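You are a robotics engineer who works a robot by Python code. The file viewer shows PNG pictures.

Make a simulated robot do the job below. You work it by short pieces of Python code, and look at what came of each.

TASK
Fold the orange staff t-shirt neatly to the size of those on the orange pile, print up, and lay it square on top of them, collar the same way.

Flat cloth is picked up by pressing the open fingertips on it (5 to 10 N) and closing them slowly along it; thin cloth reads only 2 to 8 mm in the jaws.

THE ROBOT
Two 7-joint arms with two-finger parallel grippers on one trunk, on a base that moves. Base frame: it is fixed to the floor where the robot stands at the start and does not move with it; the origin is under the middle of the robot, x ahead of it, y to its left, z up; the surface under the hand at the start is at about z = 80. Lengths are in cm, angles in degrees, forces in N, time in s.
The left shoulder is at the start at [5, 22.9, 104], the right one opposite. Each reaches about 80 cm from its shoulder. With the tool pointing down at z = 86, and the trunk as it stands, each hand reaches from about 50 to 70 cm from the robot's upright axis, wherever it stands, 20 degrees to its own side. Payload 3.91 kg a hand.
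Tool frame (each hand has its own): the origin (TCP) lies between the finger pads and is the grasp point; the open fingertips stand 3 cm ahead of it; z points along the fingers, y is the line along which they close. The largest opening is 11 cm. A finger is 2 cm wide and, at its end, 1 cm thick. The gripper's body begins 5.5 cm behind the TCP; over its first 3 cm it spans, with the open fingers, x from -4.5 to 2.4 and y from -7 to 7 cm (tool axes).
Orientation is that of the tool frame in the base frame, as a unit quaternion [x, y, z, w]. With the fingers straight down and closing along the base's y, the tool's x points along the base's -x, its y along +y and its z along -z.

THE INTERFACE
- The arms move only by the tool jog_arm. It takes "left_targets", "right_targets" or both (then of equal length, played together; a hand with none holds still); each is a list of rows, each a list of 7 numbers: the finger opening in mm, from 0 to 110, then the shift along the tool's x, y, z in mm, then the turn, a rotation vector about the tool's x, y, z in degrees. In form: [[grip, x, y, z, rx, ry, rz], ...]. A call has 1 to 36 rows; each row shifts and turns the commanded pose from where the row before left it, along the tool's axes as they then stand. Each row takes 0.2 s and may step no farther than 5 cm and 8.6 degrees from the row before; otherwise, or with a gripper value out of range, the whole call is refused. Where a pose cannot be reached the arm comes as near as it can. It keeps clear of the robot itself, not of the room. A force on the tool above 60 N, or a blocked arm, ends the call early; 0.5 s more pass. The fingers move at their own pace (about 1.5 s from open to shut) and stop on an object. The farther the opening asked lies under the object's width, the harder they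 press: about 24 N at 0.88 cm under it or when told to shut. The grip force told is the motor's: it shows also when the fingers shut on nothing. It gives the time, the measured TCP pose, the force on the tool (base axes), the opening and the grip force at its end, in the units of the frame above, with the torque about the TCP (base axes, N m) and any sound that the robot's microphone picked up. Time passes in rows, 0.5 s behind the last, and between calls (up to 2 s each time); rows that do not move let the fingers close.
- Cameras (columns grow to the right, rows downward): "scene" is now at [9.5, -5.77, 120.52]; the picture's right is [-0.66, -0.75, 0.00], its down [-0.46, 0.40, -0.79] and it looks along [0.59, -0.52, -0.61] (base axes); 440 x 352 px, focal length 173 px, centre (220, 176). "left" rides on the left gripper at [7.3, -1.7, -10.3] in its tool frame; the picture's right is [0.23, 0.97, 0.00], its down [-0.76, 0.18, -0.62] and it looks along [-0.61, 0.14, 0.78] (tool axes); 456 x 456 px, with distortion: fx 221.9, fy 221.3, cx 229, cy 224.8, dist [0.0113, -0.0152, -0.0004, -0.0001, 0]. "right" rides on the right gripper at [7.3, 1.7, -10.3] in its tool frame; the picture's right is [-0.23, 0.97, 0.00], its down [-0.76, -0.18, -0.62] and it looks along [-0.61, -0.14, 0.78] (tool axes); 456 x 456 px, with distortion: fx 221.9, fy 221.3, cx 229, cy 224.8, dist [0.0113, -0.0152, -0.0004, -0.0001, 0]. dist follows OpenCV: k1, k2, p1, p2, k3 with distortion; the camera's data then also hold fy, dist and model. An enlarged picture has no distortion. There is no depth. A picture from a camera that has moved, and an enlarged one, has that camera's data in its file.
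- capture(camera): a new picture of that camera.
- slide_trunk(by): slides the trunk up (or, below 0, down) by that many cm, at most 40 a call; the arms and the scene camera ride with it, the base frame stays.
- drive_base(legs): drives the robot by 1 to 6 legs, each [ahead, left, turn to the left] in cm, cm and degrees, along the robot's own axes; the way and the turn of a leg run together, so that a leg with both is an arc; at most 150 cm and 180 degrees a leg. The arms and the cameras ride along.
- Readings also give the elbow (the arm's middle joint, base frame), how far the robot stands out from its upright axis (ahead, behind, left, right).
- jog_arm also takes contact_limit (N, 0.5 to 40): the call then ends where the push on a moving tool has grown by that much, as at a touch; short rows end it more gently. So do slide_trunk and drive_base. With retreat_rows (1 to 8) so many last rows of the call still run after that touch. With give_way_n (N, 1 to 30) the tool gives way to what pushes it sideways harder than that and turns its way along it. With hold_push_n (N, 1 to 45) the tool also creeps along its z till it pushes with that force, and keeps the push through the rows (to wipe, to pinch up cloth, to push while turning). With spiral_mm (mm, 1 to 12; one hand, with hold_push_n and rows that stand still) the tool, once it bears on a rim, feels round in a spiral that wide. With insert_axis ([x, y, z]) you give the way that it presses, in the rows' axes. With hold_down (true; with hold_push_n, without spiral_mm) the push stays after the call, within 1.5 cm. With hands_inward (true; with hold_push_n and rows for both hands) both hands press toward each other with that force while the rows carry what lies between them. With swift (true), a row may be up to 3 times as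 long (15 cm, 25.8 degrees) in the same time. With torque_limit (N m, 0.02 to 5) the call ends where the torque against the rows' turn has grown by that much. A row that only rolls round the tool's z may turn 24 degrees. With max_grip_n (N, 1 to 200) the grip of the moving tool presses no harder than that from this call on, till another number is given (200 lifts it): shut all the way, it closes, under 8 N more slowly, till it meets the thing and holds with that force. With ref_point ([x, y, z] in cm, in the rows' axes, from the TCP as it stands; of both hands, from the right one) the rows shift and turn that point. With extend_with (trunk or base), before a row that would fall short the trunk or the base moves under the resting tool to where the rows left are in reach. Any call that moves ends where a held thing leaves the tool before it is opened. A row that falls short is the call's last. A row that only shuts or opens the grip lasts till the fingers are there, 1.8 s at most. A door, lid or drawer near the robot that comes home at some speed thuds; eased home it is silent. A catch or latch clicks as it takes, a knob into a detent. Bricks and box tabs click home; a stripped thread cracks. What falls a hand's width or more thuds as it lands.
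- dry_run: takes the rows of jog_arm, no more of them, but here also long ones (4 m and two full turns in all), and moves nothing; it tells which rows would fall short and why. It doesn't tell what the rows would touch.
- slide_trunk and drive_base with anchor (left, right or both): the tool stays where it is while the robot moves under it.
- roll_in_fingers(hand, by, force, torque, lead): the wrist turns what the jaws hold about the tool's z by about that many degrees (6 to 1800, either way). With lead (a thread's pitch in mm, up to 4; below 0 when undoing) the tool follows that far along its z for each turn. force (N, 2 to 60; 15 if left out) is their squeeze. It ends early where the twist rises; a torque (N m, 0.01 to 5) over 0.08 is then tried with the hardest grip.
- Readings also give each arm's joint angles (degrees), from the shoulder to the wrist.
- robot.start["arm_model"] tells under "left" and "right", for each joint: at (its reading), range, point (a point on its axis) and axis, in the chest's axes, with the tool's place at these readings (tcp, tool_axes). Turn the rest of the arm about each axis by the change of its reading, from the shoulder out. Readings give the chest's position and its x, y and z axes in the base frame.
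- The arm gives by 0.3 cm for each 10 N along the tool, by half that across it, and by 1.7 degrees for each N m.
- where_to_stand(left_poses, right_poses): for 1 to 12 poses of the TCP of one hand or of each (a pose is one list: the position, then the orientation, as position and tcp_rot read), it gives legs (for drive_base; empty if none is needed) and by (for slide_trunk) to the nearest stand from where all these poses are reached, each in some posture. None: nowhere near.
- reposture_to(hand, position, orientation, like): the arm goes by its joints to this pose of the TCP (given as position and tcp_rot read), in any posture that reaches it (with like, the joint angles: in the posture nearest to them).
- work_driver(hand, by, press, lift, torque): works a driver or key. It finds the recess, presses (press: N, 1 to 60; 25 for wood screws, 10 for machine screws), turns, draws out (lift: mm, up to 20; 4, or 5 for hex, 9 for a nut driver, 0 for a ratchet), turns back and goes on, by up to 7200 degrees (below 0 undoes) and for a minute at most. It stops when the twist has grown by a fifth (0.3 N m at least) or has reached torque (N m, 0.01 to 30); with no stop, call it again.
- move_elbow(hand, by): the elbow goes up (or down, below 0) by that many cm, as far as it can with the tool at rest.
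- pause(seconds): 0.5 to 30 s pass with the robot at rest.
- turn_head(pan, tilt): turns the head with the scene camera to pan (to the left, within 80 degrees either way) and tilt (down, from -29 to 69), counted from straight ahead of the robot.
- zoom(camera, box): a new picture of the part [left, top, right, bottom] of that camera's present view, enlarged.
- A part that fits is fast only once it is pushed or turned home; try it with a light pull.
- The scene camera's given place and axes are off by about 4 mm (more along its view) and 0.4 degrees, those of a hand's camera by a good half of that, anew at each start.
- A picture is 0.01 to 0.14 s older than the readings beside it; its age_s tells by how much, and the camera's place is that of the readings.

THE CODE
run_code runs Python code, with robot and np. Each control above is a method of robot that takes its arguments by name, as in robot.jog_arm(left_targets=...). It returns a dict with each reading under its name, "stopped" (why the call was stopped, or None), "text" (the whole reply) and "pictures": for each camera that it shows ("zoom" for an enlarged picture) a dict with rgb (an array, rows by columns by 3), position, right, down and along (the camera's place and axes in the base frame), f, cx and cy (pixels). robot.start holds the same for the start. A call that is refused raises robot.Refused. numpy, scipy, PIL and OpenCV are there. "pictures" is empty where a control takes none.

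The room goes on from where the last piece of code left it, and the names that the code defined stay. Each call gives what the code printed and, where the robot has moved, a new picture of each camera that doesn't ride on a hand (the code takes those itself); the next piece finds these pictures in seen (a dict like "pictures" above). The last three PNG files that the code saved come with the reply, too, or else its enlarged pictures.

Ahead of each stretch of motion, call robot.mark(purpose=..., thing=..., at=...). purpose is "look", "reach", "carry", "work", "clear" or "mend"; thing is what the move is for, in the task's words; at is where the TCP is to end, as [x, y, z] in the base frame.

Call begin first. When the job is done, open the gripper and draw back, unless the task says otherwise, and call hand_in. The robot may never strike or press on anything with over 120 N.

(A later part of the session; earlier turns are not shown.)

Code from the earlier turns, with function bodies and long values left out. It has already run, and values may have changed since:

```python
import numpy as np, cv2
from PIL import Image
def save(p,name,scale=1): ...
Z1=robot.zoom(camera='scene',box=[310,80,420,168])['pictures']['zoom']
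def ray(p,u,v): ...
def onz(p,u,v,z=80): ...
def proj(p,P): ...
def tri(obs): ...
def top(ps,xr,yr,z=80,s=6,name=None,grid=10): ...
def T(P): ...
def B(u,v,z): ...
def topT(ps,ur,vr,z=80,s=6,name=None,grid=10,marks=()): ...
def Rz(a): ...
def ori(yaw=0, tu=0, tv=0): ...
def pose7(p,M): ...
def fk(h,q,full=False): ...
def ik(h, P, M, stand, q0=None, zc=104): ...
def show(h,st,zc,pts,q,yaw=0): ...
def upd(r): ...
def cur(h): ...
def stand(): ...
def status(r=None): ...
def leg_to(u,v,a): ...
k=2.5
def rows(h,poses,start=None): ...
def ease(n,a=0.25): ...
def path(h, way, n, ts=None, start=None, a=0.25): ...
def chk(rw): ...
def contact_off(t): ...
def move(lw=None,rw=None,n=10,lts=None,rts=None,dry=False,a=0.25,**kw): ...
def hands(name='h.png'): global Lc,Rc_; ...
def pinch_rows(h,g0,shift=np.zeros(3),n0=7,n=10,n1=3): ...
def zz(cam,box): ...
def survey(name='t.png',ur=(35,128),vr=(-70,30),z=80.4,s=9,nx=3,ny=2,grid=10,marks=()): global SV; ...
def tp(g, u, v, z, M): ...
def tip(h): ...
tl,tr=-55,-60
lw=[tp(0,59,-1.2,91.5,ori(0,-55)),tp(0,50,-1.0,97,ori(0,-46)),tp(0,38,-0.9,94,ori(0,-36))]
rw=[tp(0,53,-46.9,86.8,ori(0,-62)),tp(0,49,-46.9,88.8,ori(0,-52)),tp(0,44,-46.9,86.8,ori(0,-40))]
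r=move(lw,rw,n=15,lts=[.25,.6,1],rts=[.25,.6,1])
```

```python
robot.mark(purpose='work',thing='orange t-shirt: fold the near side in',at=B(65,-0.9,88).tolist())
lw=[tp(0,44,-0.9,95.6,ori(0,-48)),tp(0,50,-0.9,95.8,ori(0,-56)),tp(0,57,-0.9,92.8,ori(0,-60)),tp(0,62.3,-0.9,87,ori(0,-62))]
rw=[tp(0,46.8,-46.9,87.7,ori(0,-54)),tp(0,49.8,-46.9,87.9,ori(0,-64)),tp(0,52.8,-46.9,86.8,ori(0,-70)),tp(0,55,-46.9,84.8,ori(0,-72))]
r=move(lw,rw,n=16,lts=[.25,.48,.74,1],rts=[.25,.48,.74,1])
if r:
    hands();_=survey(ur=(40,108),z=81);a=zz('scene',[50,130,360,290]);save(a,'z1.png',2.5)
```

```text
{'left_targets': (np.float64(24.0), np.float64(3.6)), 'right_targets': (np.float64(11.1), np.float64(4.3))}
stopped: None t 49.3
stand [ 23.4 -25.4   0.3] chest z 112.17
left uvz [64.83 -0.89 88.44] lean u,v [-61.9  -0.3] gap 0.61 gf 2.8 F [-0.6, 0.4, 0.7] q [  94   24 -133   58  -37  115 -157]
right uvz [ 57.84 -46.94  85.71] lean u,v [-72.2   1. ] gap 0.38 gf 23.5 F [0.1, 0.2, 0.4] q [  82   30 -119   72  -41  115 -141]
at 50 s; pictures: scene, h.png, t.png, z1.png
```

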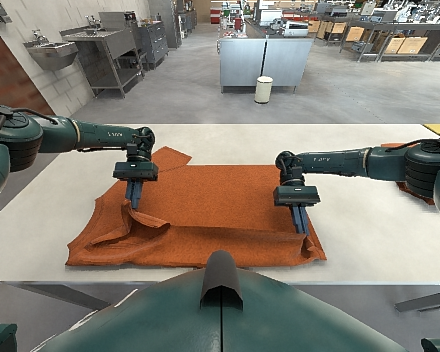

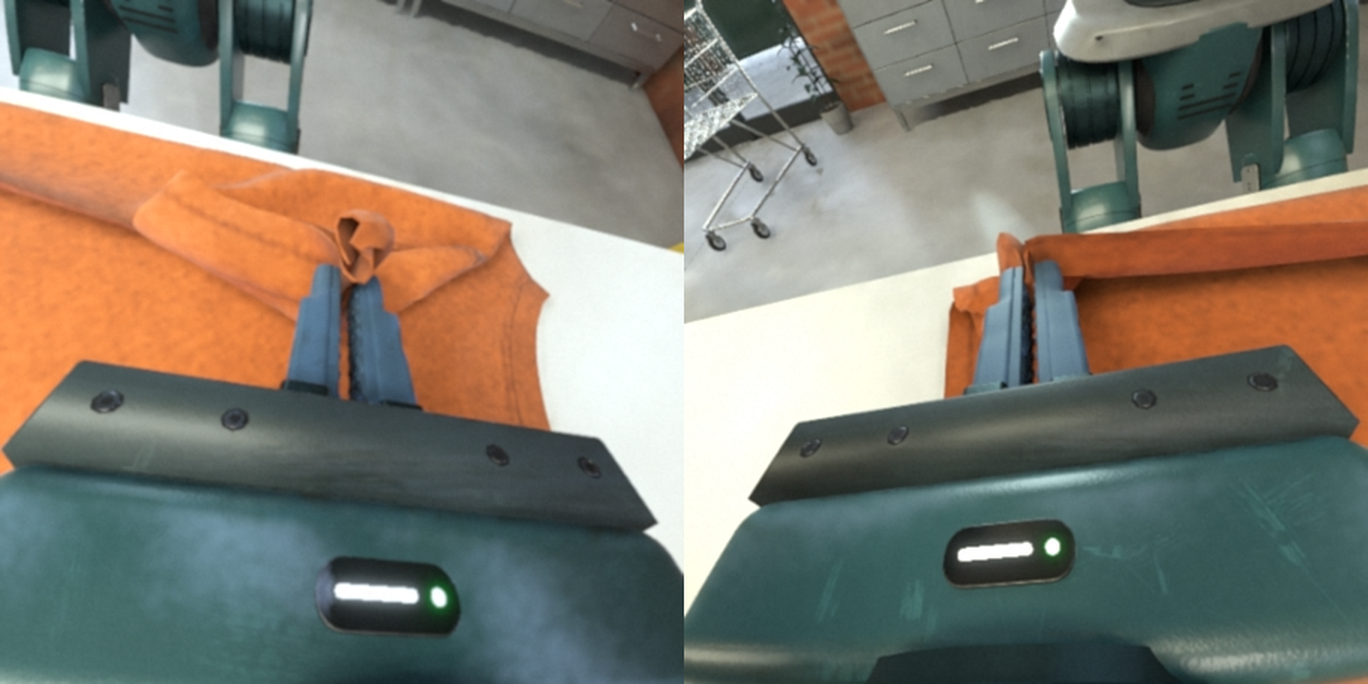

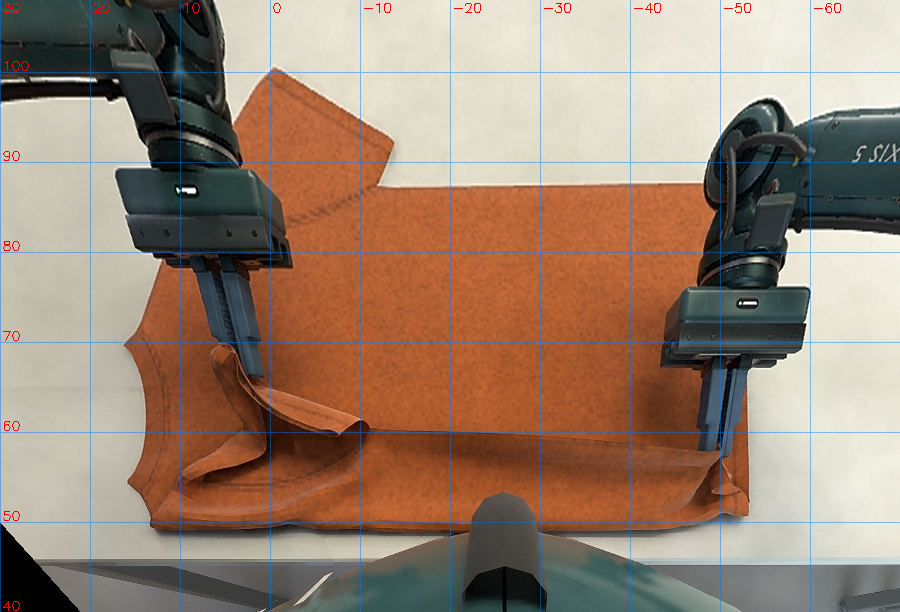

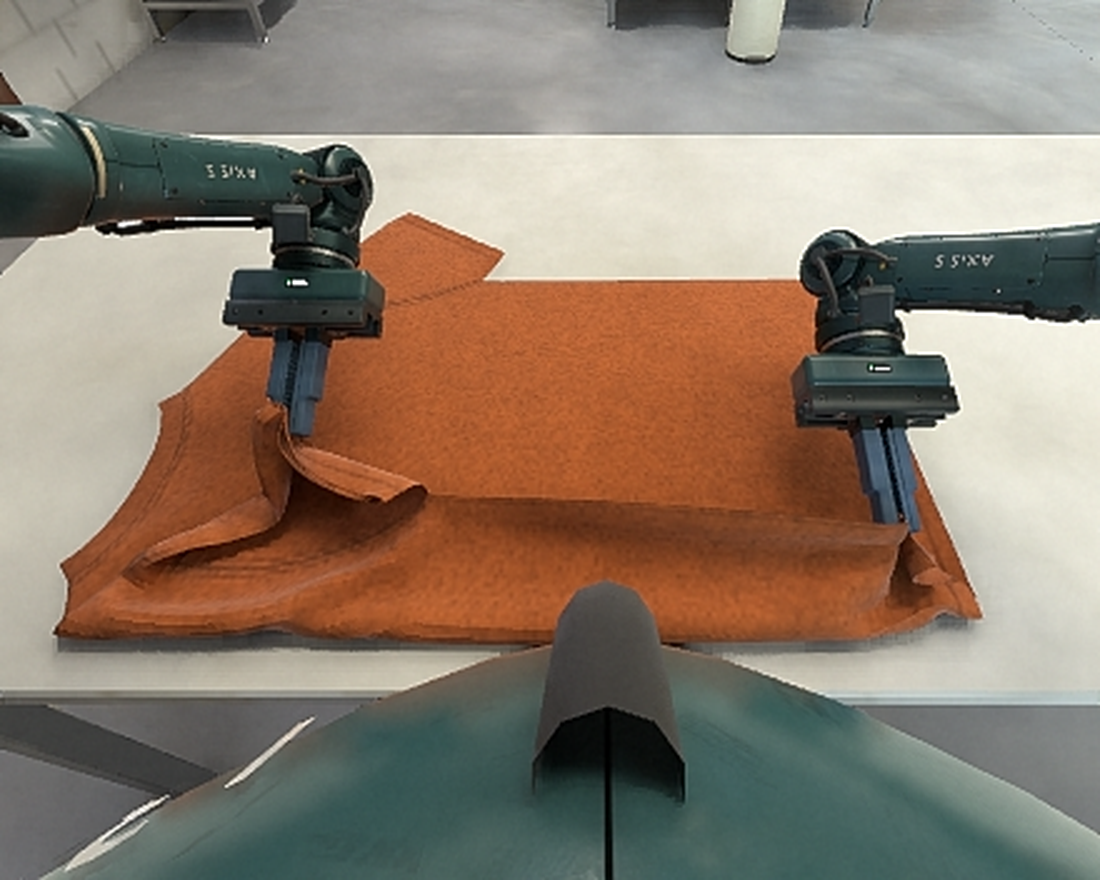

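```python
robot.mark(purpose='clear',thing='orange t-shirt',at=B(72,-1,93).tolist())
lw=[tp(15,63.3,-0.9,86.6,ori(0,-61)),tp(60,66,-0.9,86,ori(0,-57)),tp(65,73,-0.9,92,ori(0,-32))]
rw=[tp(15,55.6,-47.3,84.6,ori(0,-71)),tp(60,58,-49.2,84.3,ori(0,-66)),tp(65,66,-49.5,90,ori(0,-40))]
r=move(lw,rw,n=14,lts=[.17,.5,1],rts=[.17,.5,1],a=0.12)
if r:
    hands();_=survey(ur=(40,108),z=81);a=zz('scene',[50,130,360,290]);save(a,'z1.png',2.5)
```

```text
{'left_targets': (np.float64(19.8), np.float64(3.9)), 'right_targets': (np.float64(21.2), np.float64(4.0))}
stopped: None t 53.4
stand [ 23.4 -25.4   0.3] chest z 112.13
left uvz [74.59 -0.96 94.59] lean u,v [-32.    0.1] gap 6.32 gf 0.0 F [-0.4, 0.0, 0.4] q [ 103   24 -124   54  -51  105 -158]
right uvz [ 67.99 -49.45  92.35] lean u,v [-39.8  -0.2] gap 6.29 gf 0.0 F [0.4, -0.3, 0.3] q [  98   34 -114   71  -55  107 -145]
at 53 s; pictures: scene, h.png, t.png, z1.png
```

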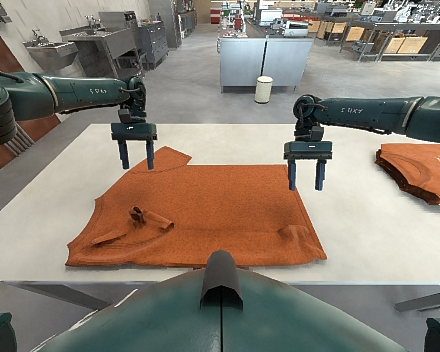

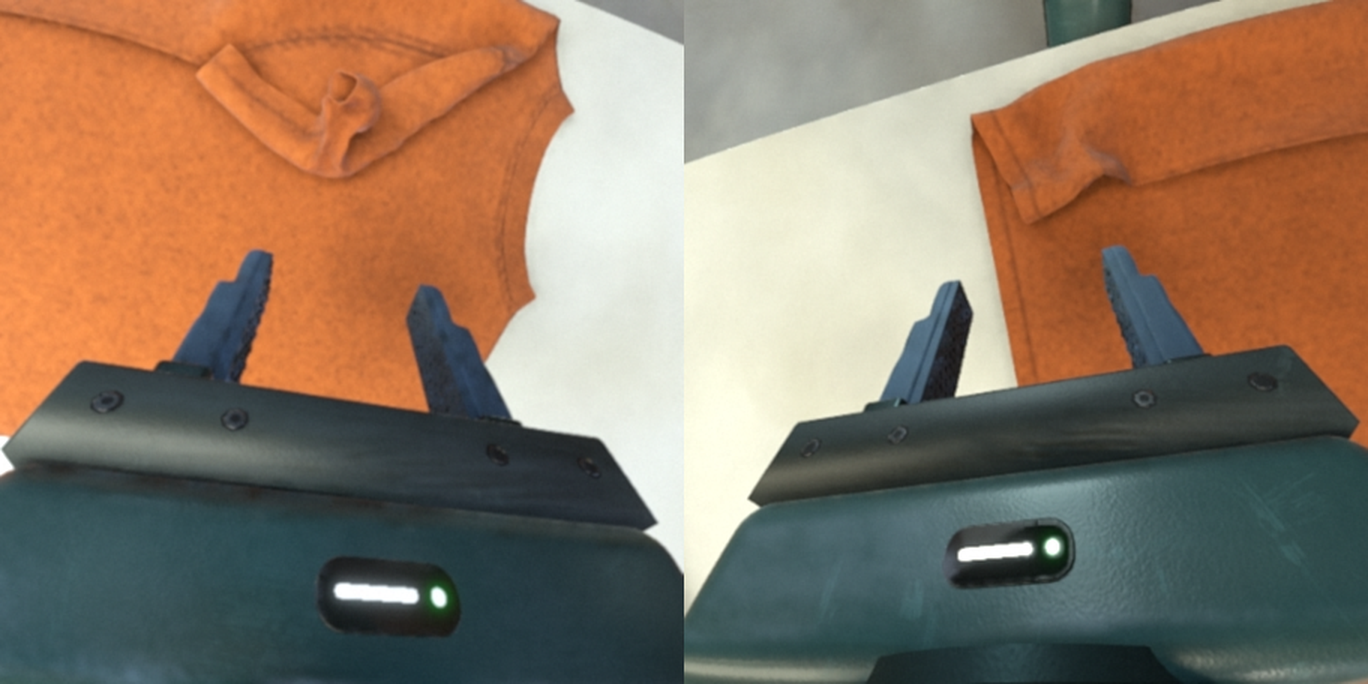

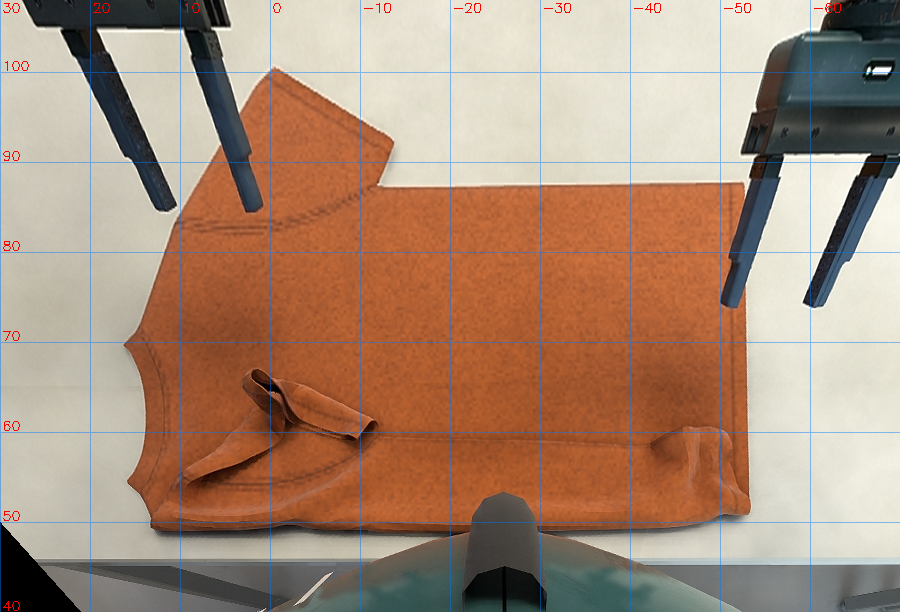

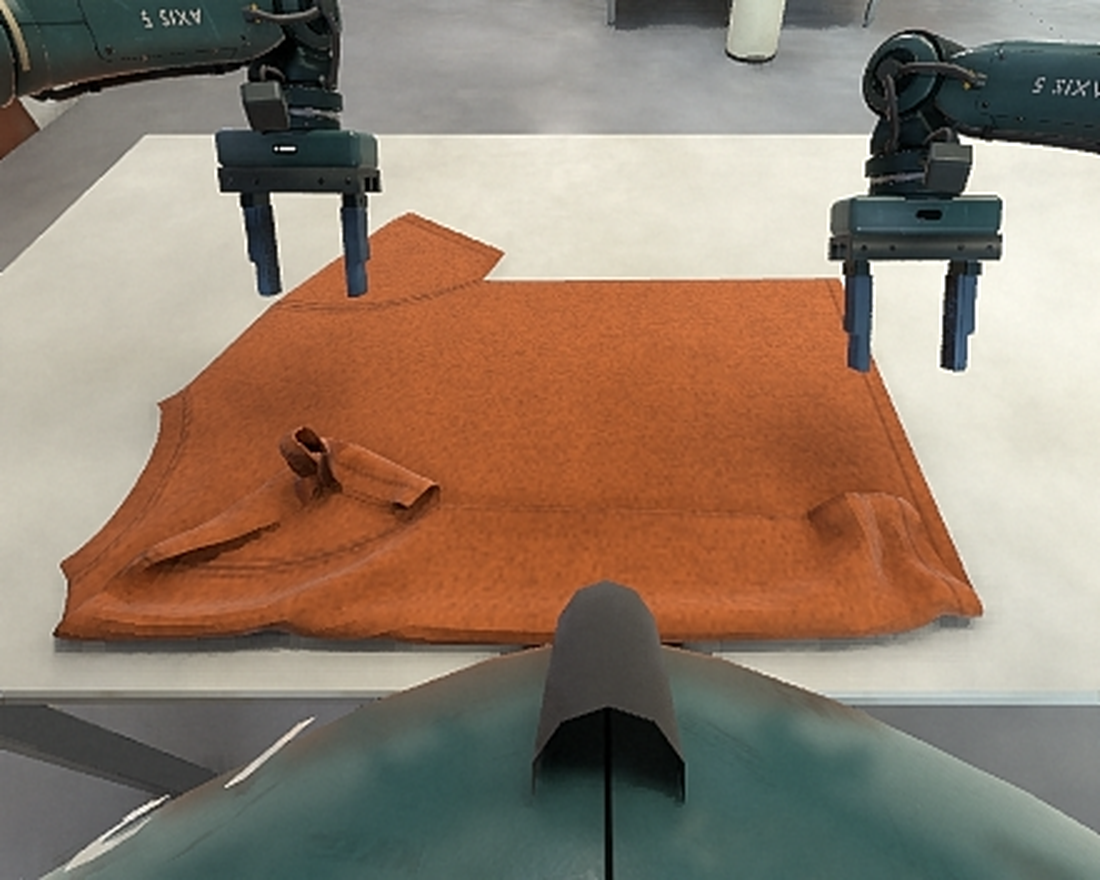

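```python
A1=zz('scene',[80,190,190,270]);save(A1,'z1.png',2.5)
A2=zz('left',[110,0,380,150]);save(A2,'z2.png',2.4);print(A2['rgb'].shape)
A3=zz('right',[170,20,340,170]);save(A3,'z3.png',2)
```

```text
(456, 456, 3)
at 53 s; pictures: z1.png, z2.png, z3.png
```

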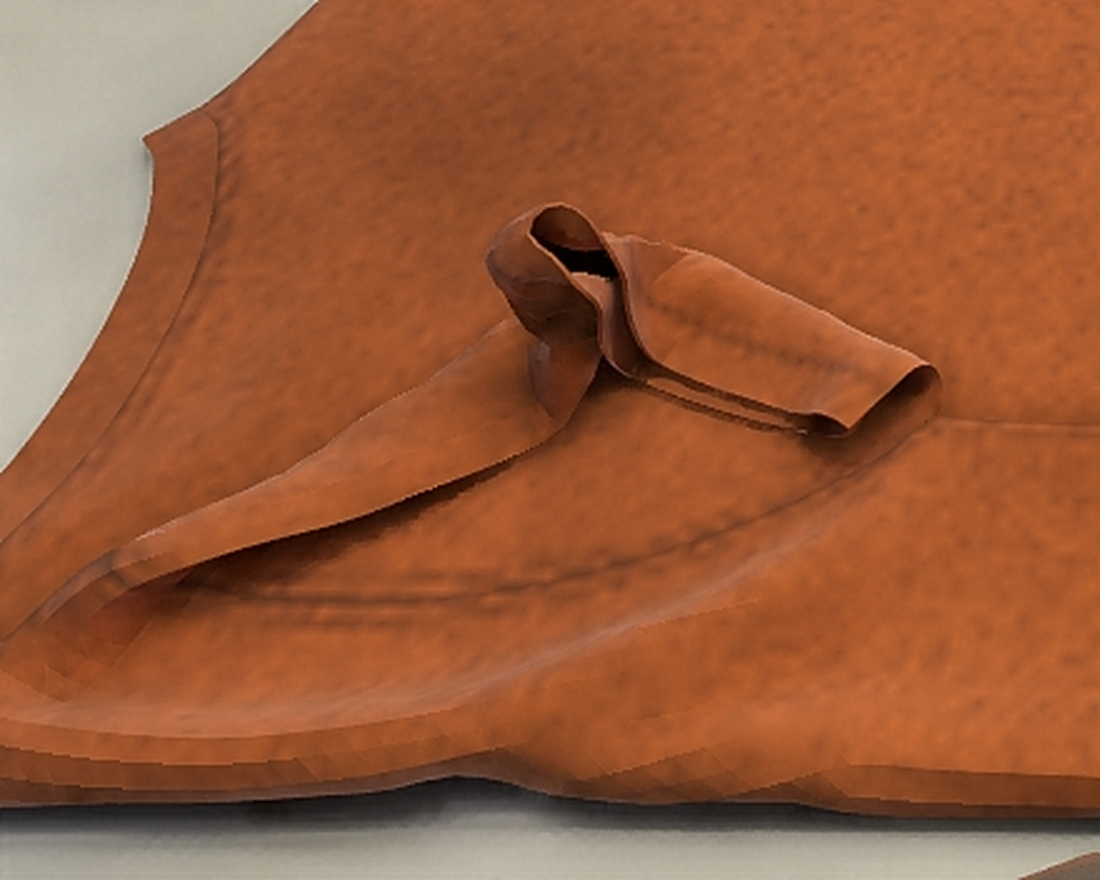

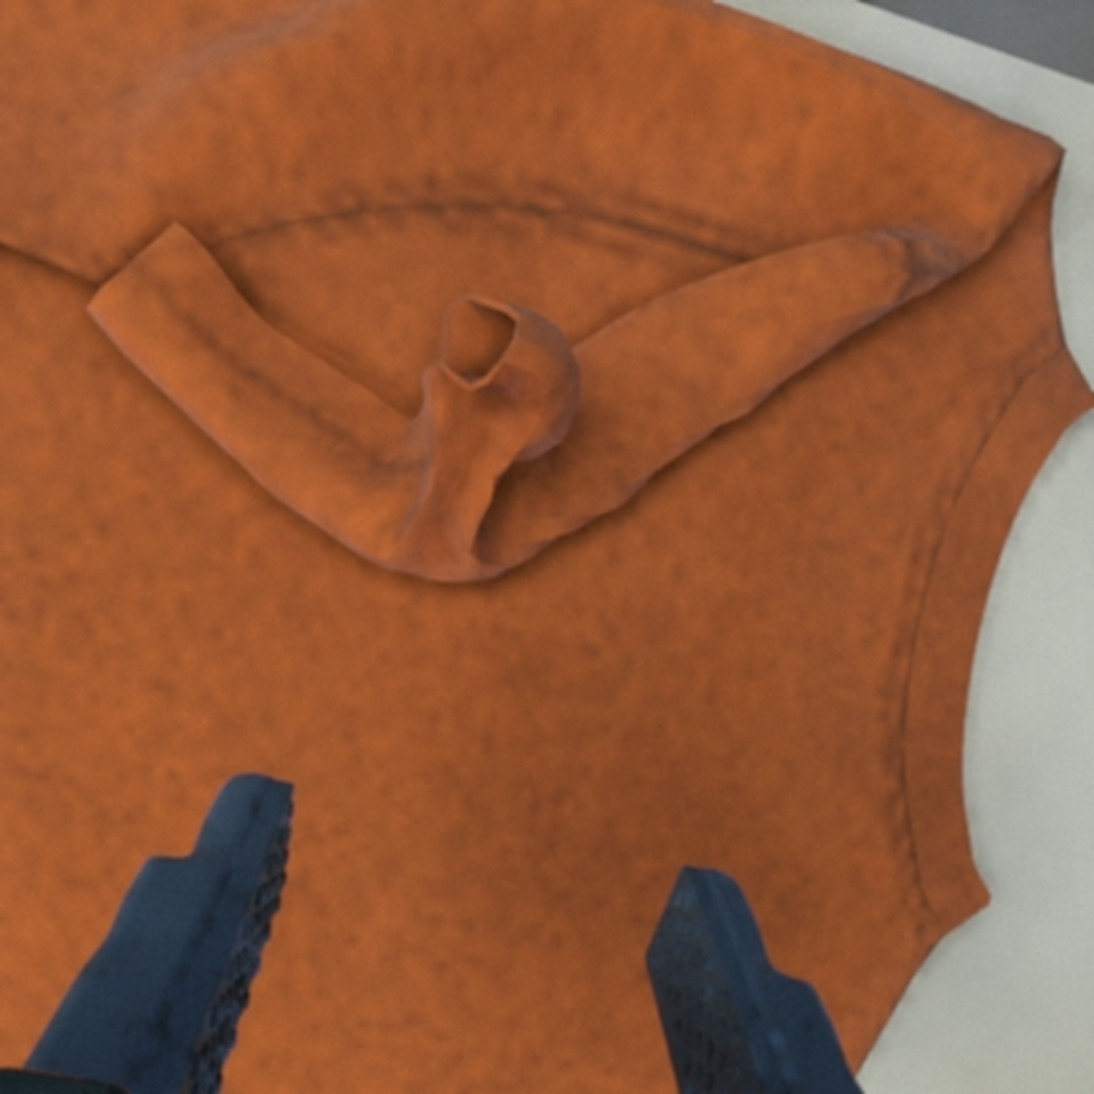

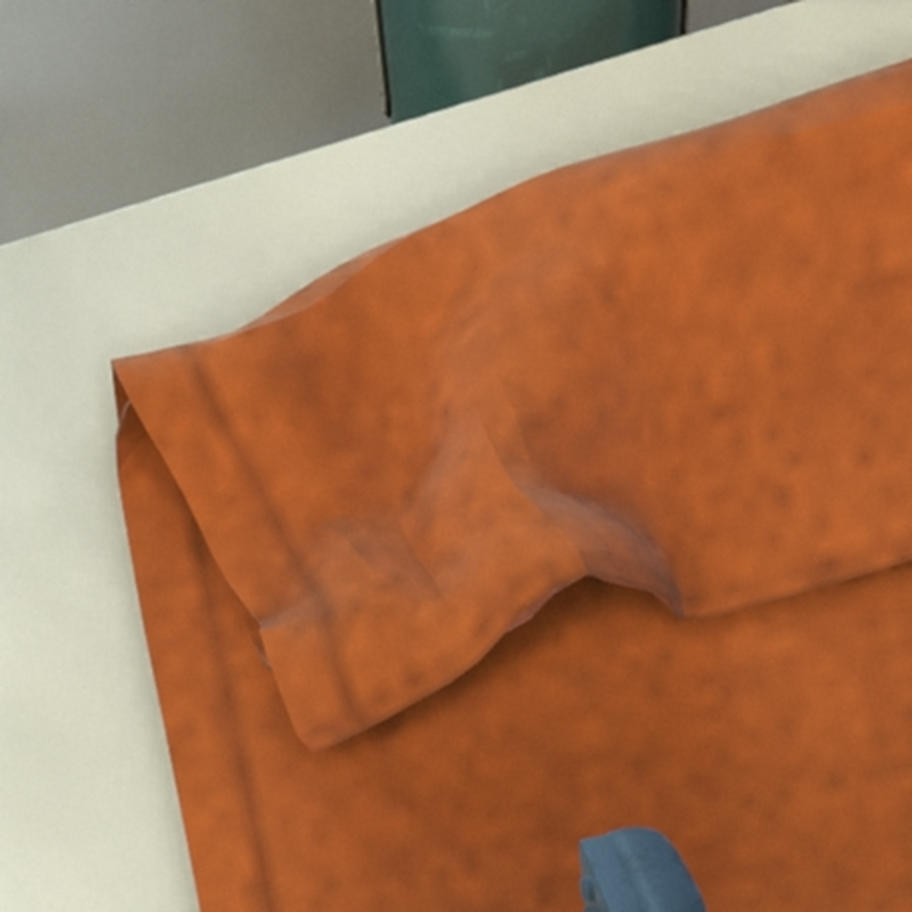

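```python
for n,(a,b) in dict(tuft=((552,205),(470,385)),corner=((845,435),(177,222)),wing=((930,368),(88,308)),neckN=((145,137),(990,900)),base=((548,440),(560,355))).items():
    P,e=tri([(A1,a[0]/2.5,a[1]/2.5),(A2,b[0]/2.4,b[1]/2.4)]);print(n,np.round(T(P),1),e)
a=topT(Lc,(44,80),(-20,22),z=82,s=18,grid=5);b=topT(Rc_,(44,80),(-60,-35),z=81.3,s=18,grid=5)
Image.fromarray(np.hstack([a,b])).save('t.png')
```

```text
tuft [62.8 -2.2 87.2] [np.float64(0.31), np.float64(0.31)]
corner [ 58.5 -10.1  82.3] [np.float64(0.13), np.float64(0.13)]
wing [ 60.8 -12.   82. ] [np.float64(0.14), np.float64(0.14)]
neckN [70.3 17.  80.4] [np.float64(0.06), np.float64(0.06)]
base [58.7 -0.6 81.3] [np.float64(0.49), np.float64(0.49)]
at 53 s; pictures: t.png
```

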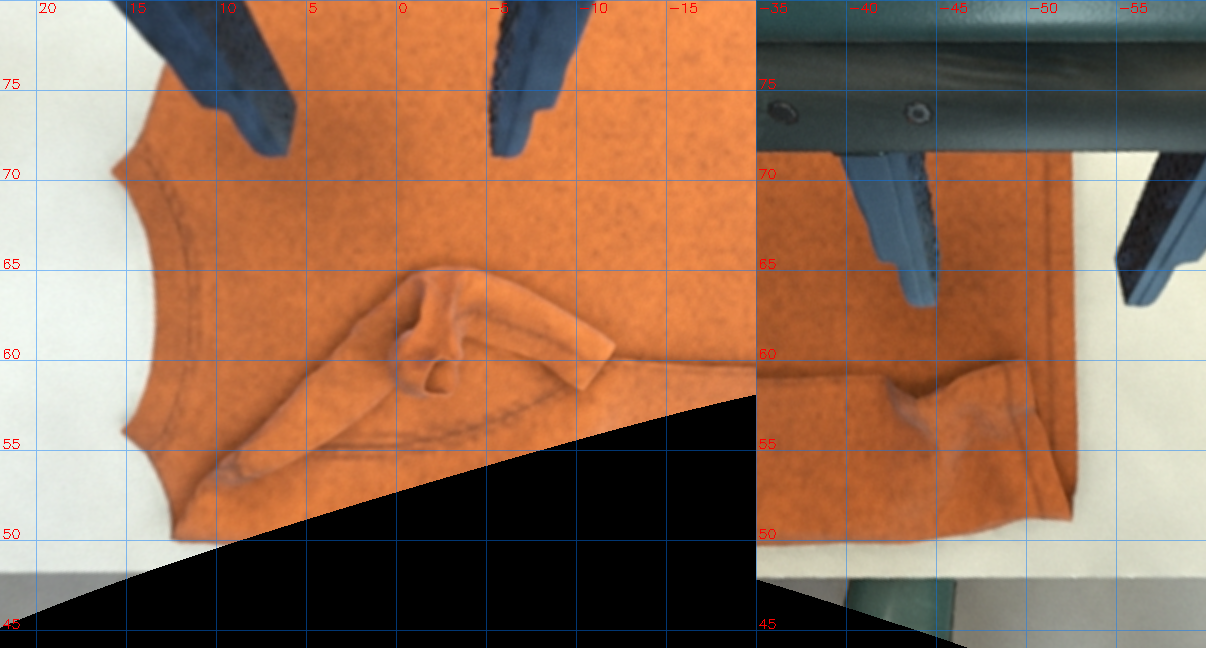

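```python
robot.mark(purpose='work',thing='orange t-shirt: smooth the folded sleeve and hem flat',at=B(75,-2,84.5).tolist())
Ml=ori(0,-12);Mr=ori(0,-10,8)
lw=[tp(48,63,-2.0,92,ori(0,-22)),tp(45,54.5,-2.0,87,Ml),tp(45,55.5,-2.0,82.0,Ml),tp(45,58,-2.0,81.6,Ml),tp(56,74.5,-1.6,81.6,Ml),tp(60,78,-1.6,87,ori(0,-8))]
rw=[tp(35,60,-42,88,ori(0,-22,4)),tp(16,57,-36.5,85,Mr),tp(14,57,-37.5,81.7,Mr),tp(14,57,-39.5,81.35,Mr),tp(14,57.3,-54.5,81.35,Mr),tp(24,60,-56,87,ori(0,-8,4))]
ts=[.14,.28,.38,.45,.88,1]
r=move(lw,rw,n=32,lts=ts,rts=ts,a=0.1)
if r:
    hands();_=survey(ur=(40,108),z=81);a=zz('scene',[50,130,360,290]);save(a,'z1.png',2.5)
```

```text
{'left_targets': (np.float64(30.2), np.float64(2.4)), 'right_targets': (np.float64(24.3), np.float64(4.4))}
stopped: None t 60.4
stand [ 23.4 -25.4   0.3] chest z 112.01
left uvz [78.47 -1.63 89.98] lean u,v [-8.2  0.1] gap 6.0 gf 0.0 F [-0.3, -0.3, -0.1] q [ 100   32 -115   68  -70   83 -149]
right uvz [ 60.41 -56.17  89.98] lean u,v [-8.5  4.1] gap 2.44 gf 0.0 F [0.1, -0.1, 0.2] q [ 109   68 -119  115  -79   80 -137]
at 60 s; pictures: scene, h.png, t.png, z1.png
```

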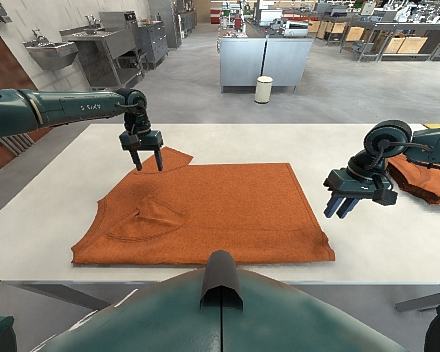

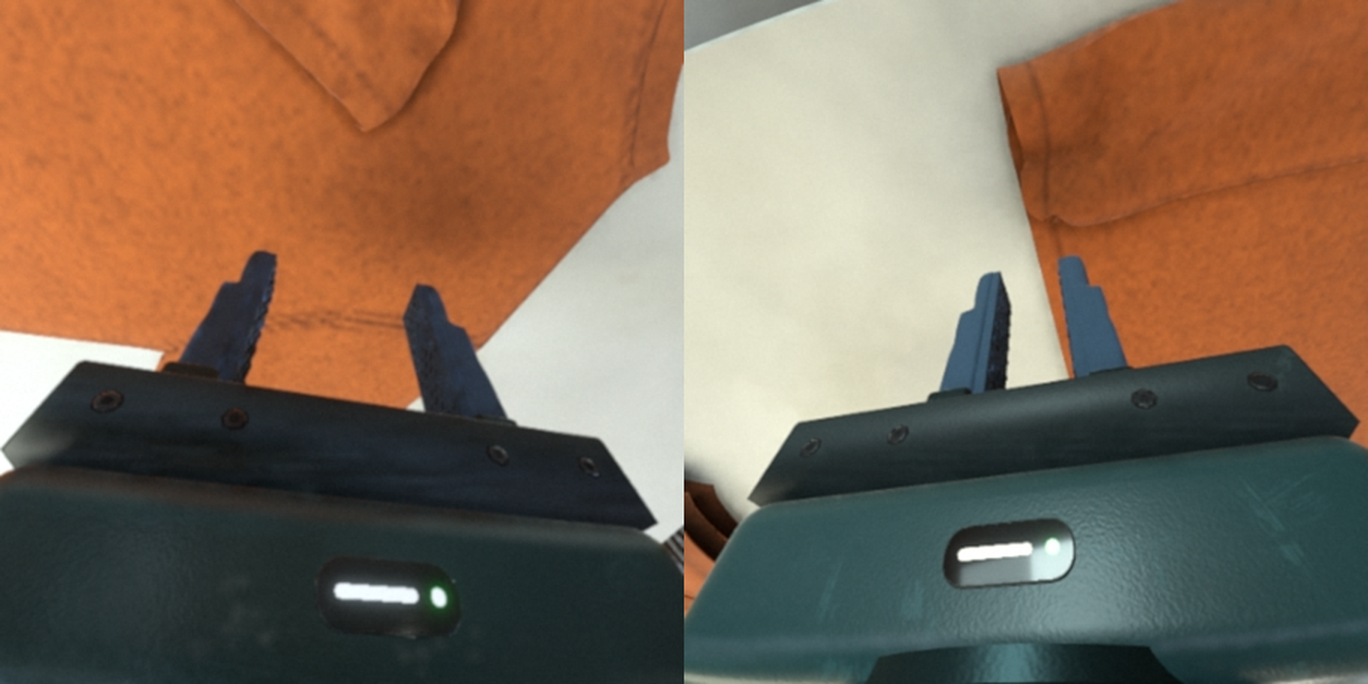

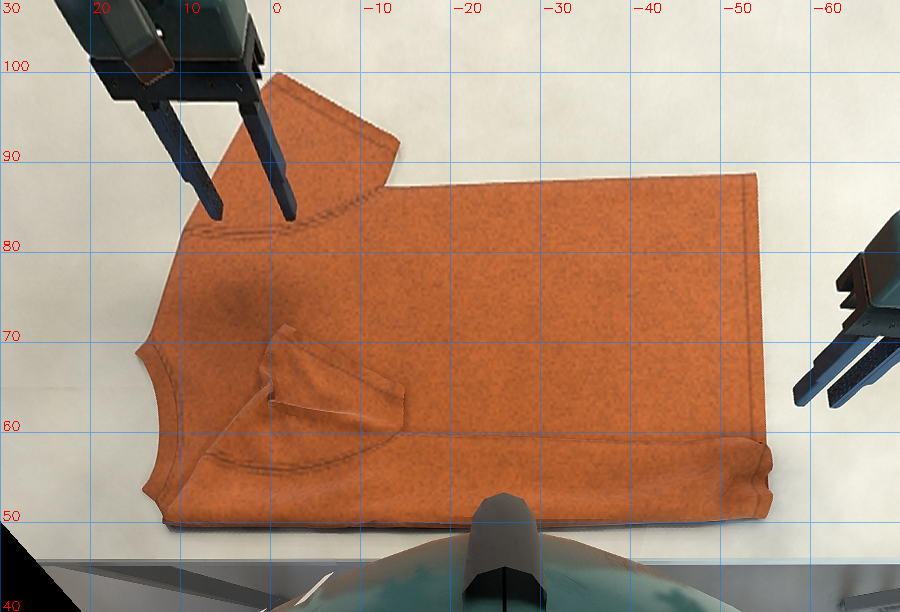

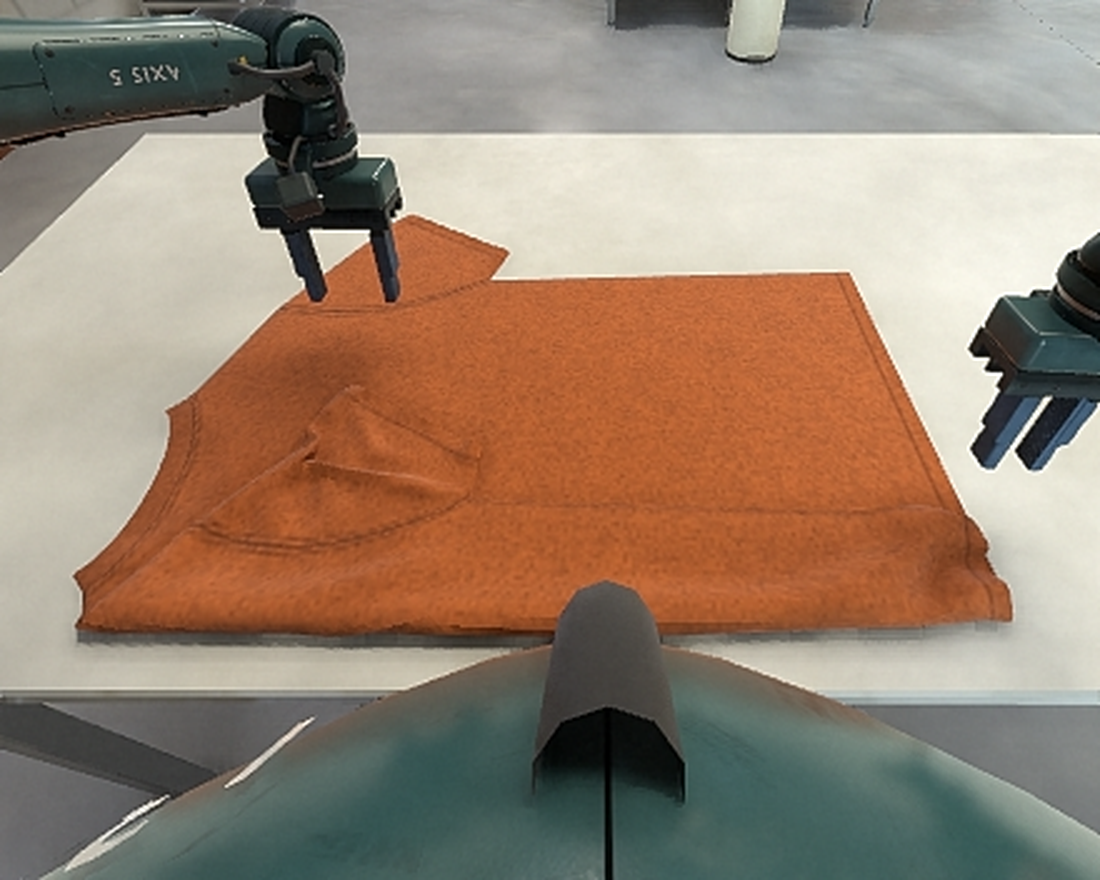

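```python
a=topT(SV,(44,104),(-22,20),z=80.4,s=16,grid=5);b=topT(SV,(44,104),(-62,-35),z=80.4,s=16,grid=5)
Image.fromarray(np.hstack([a,b])).save('t.png')
print('R fold', T(onz(Rc_,(998-684)/1.5,68/1.5,81)),T(onz(Rc_,(1150-684)/1.5,5/1.5,81)))
```

```text
R fold [ 51.20104106 -55.23795925  81.        ] [ 50.42340224 -47.8293144   81.        ]
at 60 s; pictures: t.png
```

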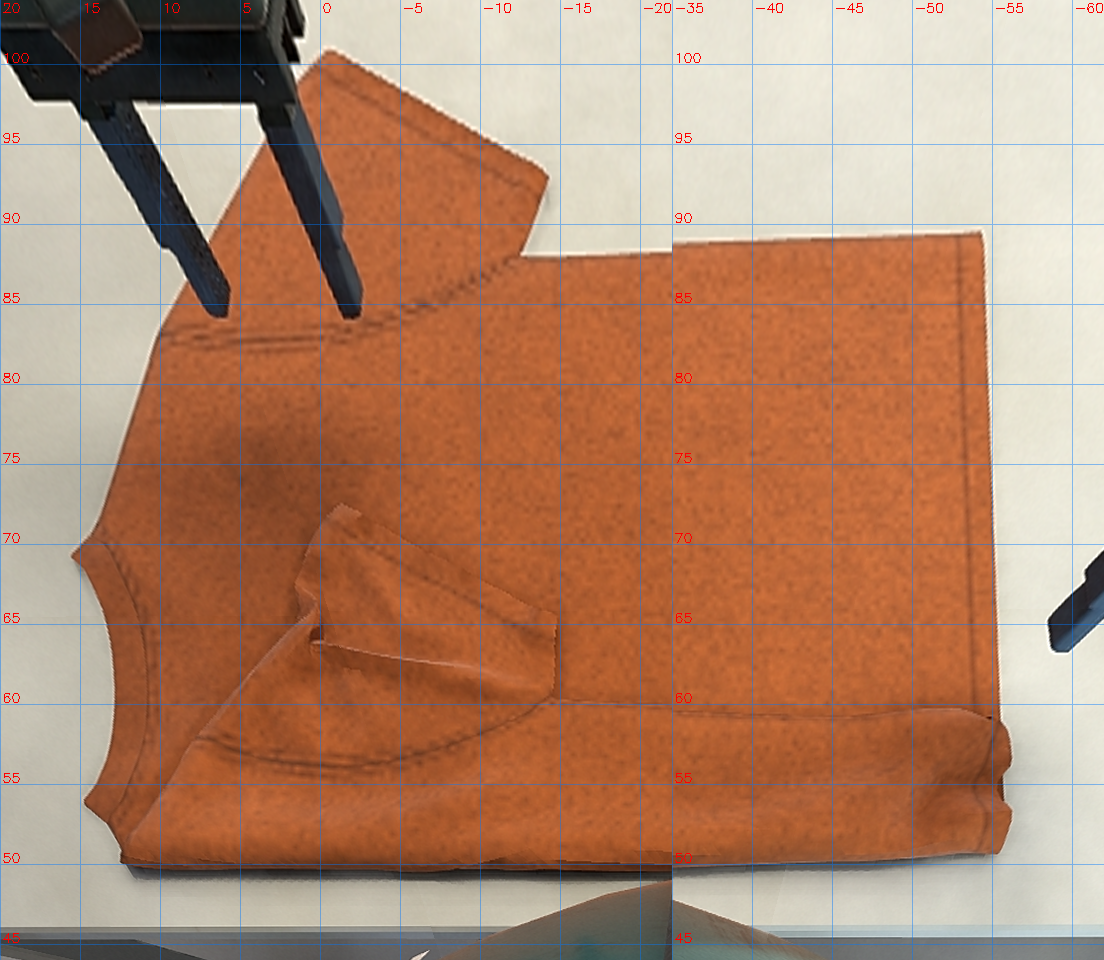

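```python
def ori2(yaw,tilt=0,roll=0):
    # tilt: fingers lean away from the camera side; roll: fingers lean along the tool's +y; then yaw
    return Rz(yaw)@ori(0,tilt,roll)
robot.mark(purpose='reach',thing='far sleeve and far hem corner of the orange t-shirt',at=B(95.5,-3.8,83).tolist())
r=robot.drive_base(legs=[leg_to(27.8,-28.5,0)]);status(r)
Ml=ori2(57,38);Mr=ori2(-90)
lw=[tp(38,96.0,-2.8,84.5,Ml)];rw=[tp(38,86.2,-52.0,84.5,Mr)]
move(lw,rw,n=16,dry=True)
move([tp(38,96.5,-2.4,80.3,Ml)],[tp(38,86.4,-52.0,80,Mr)],n=16,dry=True)
```

```text
stopped: None t 61.6
stand [ 27.9 -29.1  -0.4] chest z 112.02
left uvz [82.91 -5.15 89.94] lean u,v [-8.3  0.3] gap 6.0 gf 0.0 F [-0.1, -0.3, -0.2] q [ 100   32 -115   68  -70   83 -149]
right uvz [ 64.61 -59.61  89.92] lean u,v [-8.3  4. ] gap 2.44 gf 0.0 F [0.0, -0.1, 0.3] q [ 109   68 -119  116  -80   80 -137]
{'left_targets': (np.float64(9.5), np.float64(5.5)), 'right_targets': (np.float64(17.5), np.float64(6.9))}
DRY: every row is in reach
{'left_targets': (np.float64(11.1), np.float64(5.5)), 'right_targets': (np.float64(18.3), np.float64(6.9))}
DRY: every row is in reach
at 62 s; pictures: scene
```

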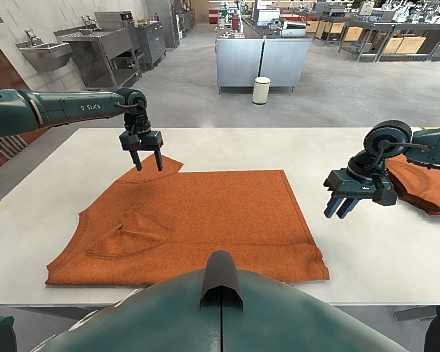

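```python
lw=[tp(38,95.6,-3.4,83.2,Ml)];rw=[tp(34,78,-54,87,ori2(-55,-3)),tp(38,86.3,-52.0,83.2,Mr)]
r=move(lw,rw,n=16)
hands()
a=topT(Lc,(82,106),(-18,10),z=80.4,s=20,grid=5);b=topT(Rc_,(76,100),(-62,-40),z=80.4,s=20,grid=5)
Image.fromarray(np.hstack([a,b])).save('t.png')
P5=zz('scene',[360,135,440,230]);save(P5,'z1.png',2.5)
```

```text
{'left_targets': (np.float64(9.5), np.float64(5.5)), 'right_targets': (np.float64(18.9), np.float64(6.9))}
stopped: None t 65.3
stand [ 27.9 -29.1  -0.4] chest z 112.04
left uvz [94.56 -4.9  85.64] lean u,v [22.7 32.7] gap 3.8 gf 0.0 F [-0.2, 0.1, -0.2] q [  92   11 -126   49 -103   70  -76]
right uvz [ 86.25 -51.96  86.21] lean u,v [-0.1  0.2] gap 3.83 gf 0.1 F [-0.2, 0.1, 0.1] q [  96   28 -117   64  -73   71  -59]
at 65 s; pictures: scene, h.png, t.png, z1.png
```

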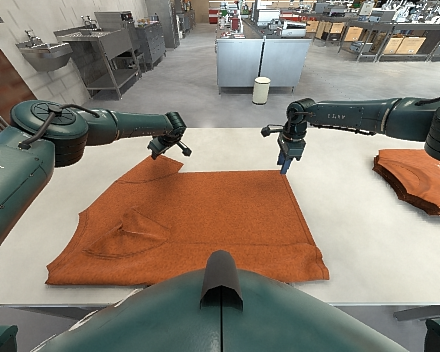

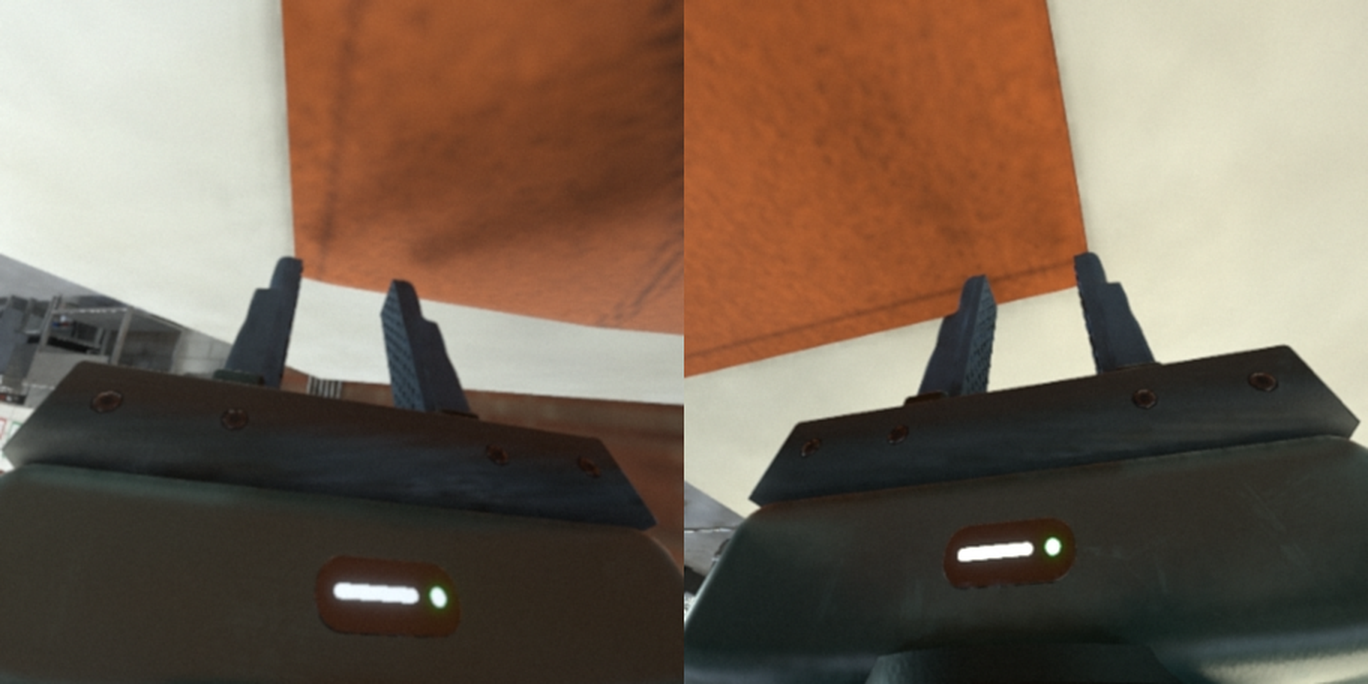

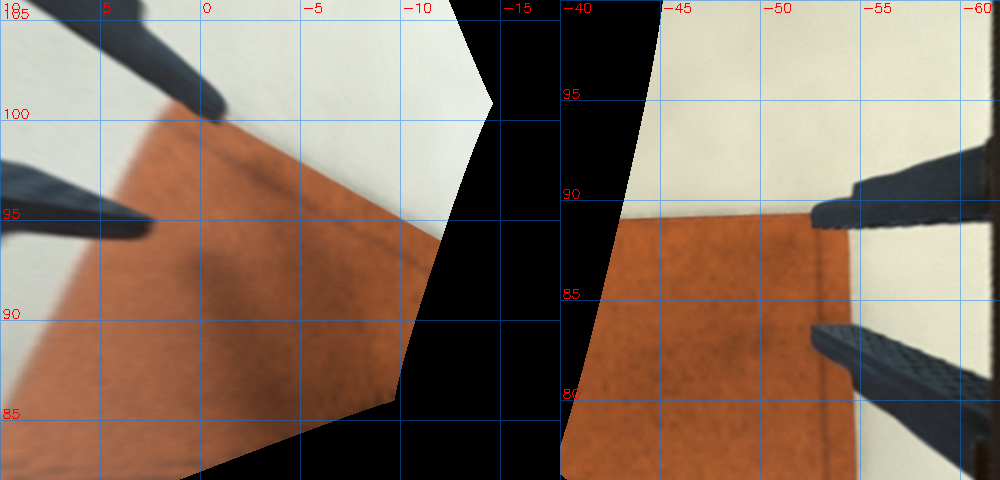

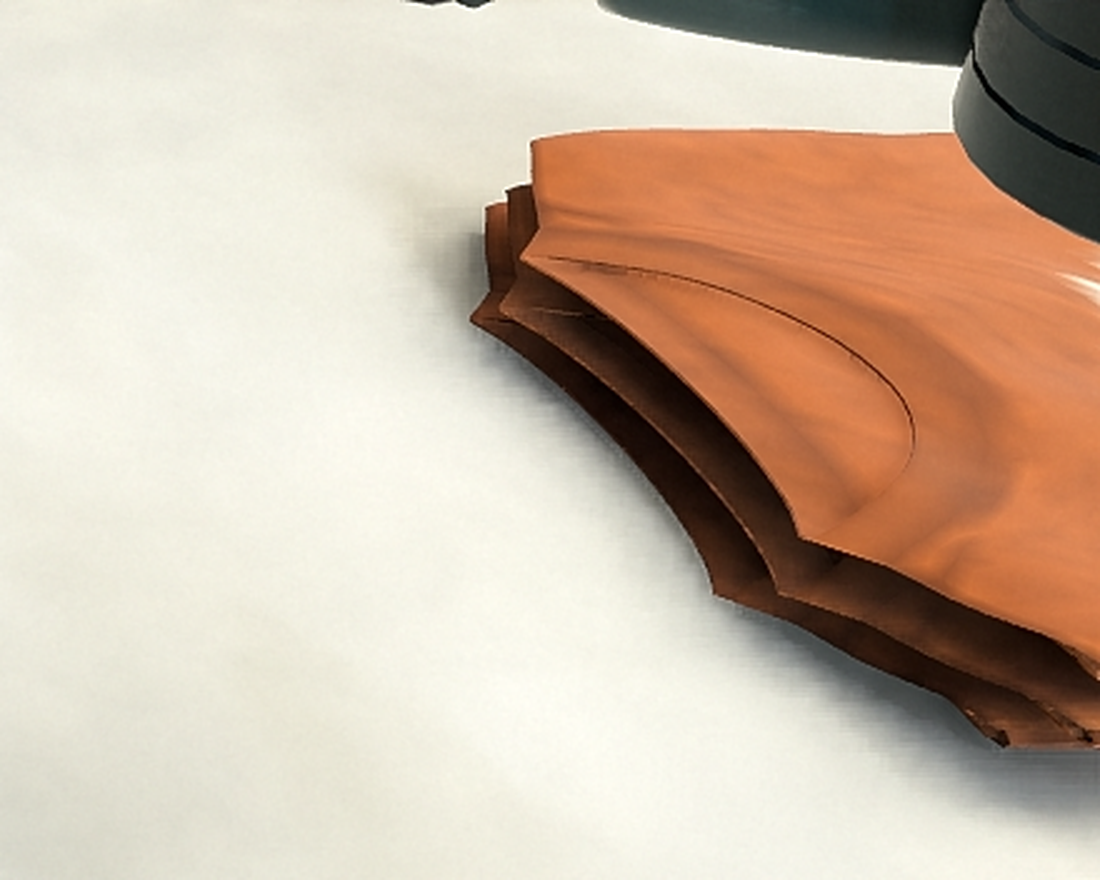

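```python
for n,(a,b) in dict(nkN=((340,487),(800,538)),nkF=((127,388),(520,257)),FL=((109,329),(531,142)),nkN3=((306,550),(714,594)),nkF3=((108,450),(470,319)),NL3=((486,587),(1008,746)),FL3=((92,390),(485,207))).items():
    P,e=tri([(Z1,a[0]/k,a[1]/k),(P5,b[0]/k,b[1]/k)]);print(n,np.round(T(P),1),e)
P,M=cur('left')
for z in (80.4,80.9):
    for px in ((282,10),(294,240),(305,278),(400,290)):
        Q=onz(Lc,px[0]/1.5,px[1]/1.5,z);print(z,np.round(T(Q),1),np.round(M.T@(Q-P),2))
P,M=cur('right')
for px in ((1049,10),(1084,240),(1070,287)):
    Q=onz(Rc_,(px[0]-684)/1.5,px[1]/1.5,80.2);print(np.round(T(Q),1),np.round(M.T@(Q-P),2))
```

```text
nkN [ 73.7 -88.4  84.9] [np.float64(0.03), np.float64(0.03)]
nkF [ 87.8 -87.6  85.4] [np.float64(0.02), np.float64(0.02)]
FL [ 93.9 -91.3  86.6] [np.float64(0.05), np.float64(0.05)]
nkN3 [ 74.1 -88.5  81.2] [np.float64(0.08), np.float64(0.08)]
nkF3 [ 88.5 -88.6  81.4] [np.float64(0.06), np.float64(0.06)]
NL3 [ 67.8 -93.7  81.2] [np.float64(0.05), np.float64(0.05)]
FL3 [ 94.5 -92.3  82.5] [np.float64(0.08), np.float64(0.08)]
80.4 [ 94.  -11.9  80.4] [ 8.06 -3.39  0.42]
80.4 [99.1 -2.9 80.4] [-0.12 -2.72  6.69]
80.4 [100.9   1.5  80.4] [-3.8  -1.81  9.51]
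80.4 [95.   3.9 80.4] [-2.86  4.43  8.8 ]
80.9 [ 93.8 -12.1  80.9] [ 8.02 -3.3  -0.18]
80.9 [98.6 -3.6 80.9] [ 0.29 -2.67  5.75]
80.9 [100.2   0.5  80.9] [-3.18 -1.81  8.41]
80.9 [94.7  2.8 80.9] [-2.29  4.09  7.74]
[ 89.1 -43.1  80.2] [8.79 2.87 6.04]
[ 89.3 -51.9  80.2] [0.04 3.01 6.  ]
[ 88.1 -54.5  80.2] [-2.52  1.9   6.  ]
at 65 s; pictures: none, as the robot has not moved
```

```python
Ml=cur('left')[1];Mr=cur('right')[1]
lr=pinch_rows('left',38,1.9*Ml[:,1],n0=13,n=7,n1=3);rr=pinch_rows('right',38,-1.9*Mr[:,1],n0=13,n=7,n1=3)
for i in range(2): lr[i][2]=1.6
for i in range(2): rr[i][3]=4.0
r=robot.jog_arm(left_targets=lr,right_targets=rr,hold_push_n=7);status(r)
print(tip('left'),tip('right'))
a=zz('left',[150,100,310,260]);b=zz('right',[150,100,310,260])
Image.fromarray(np.hstack([a['rgb'],b['rgb']])).resize((1368,684),Image.LANCZOS).save('h.png')
_=survey(ur=(40,108),z=80.4)
```

```text
stopped: None t 70.1
stand [ 27.9 -29.1  -0.4] chest z 112.05
left uvz [93.92 -2.23 83.67] lean u,v [23.3 33.4] gap 0.35 gf 22.7 F [-0.3, -1.6, 9.3] q [  91   15 -128   52 -106   67  -74]
right uvz [ 84.45 -51.95  83.08] lean u,v [0.5 0.2] gap 0.7 gf 2.0 F [1.5, -0.7, 6.2] q [  94   30 -118   69  -76   67  -56]
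[94.93262438 -0.67738826 81.31266462] [ 84.48288656 -51.93591429  80.08015003]
at 70 s; pictures: scene, h.png, t.png
```

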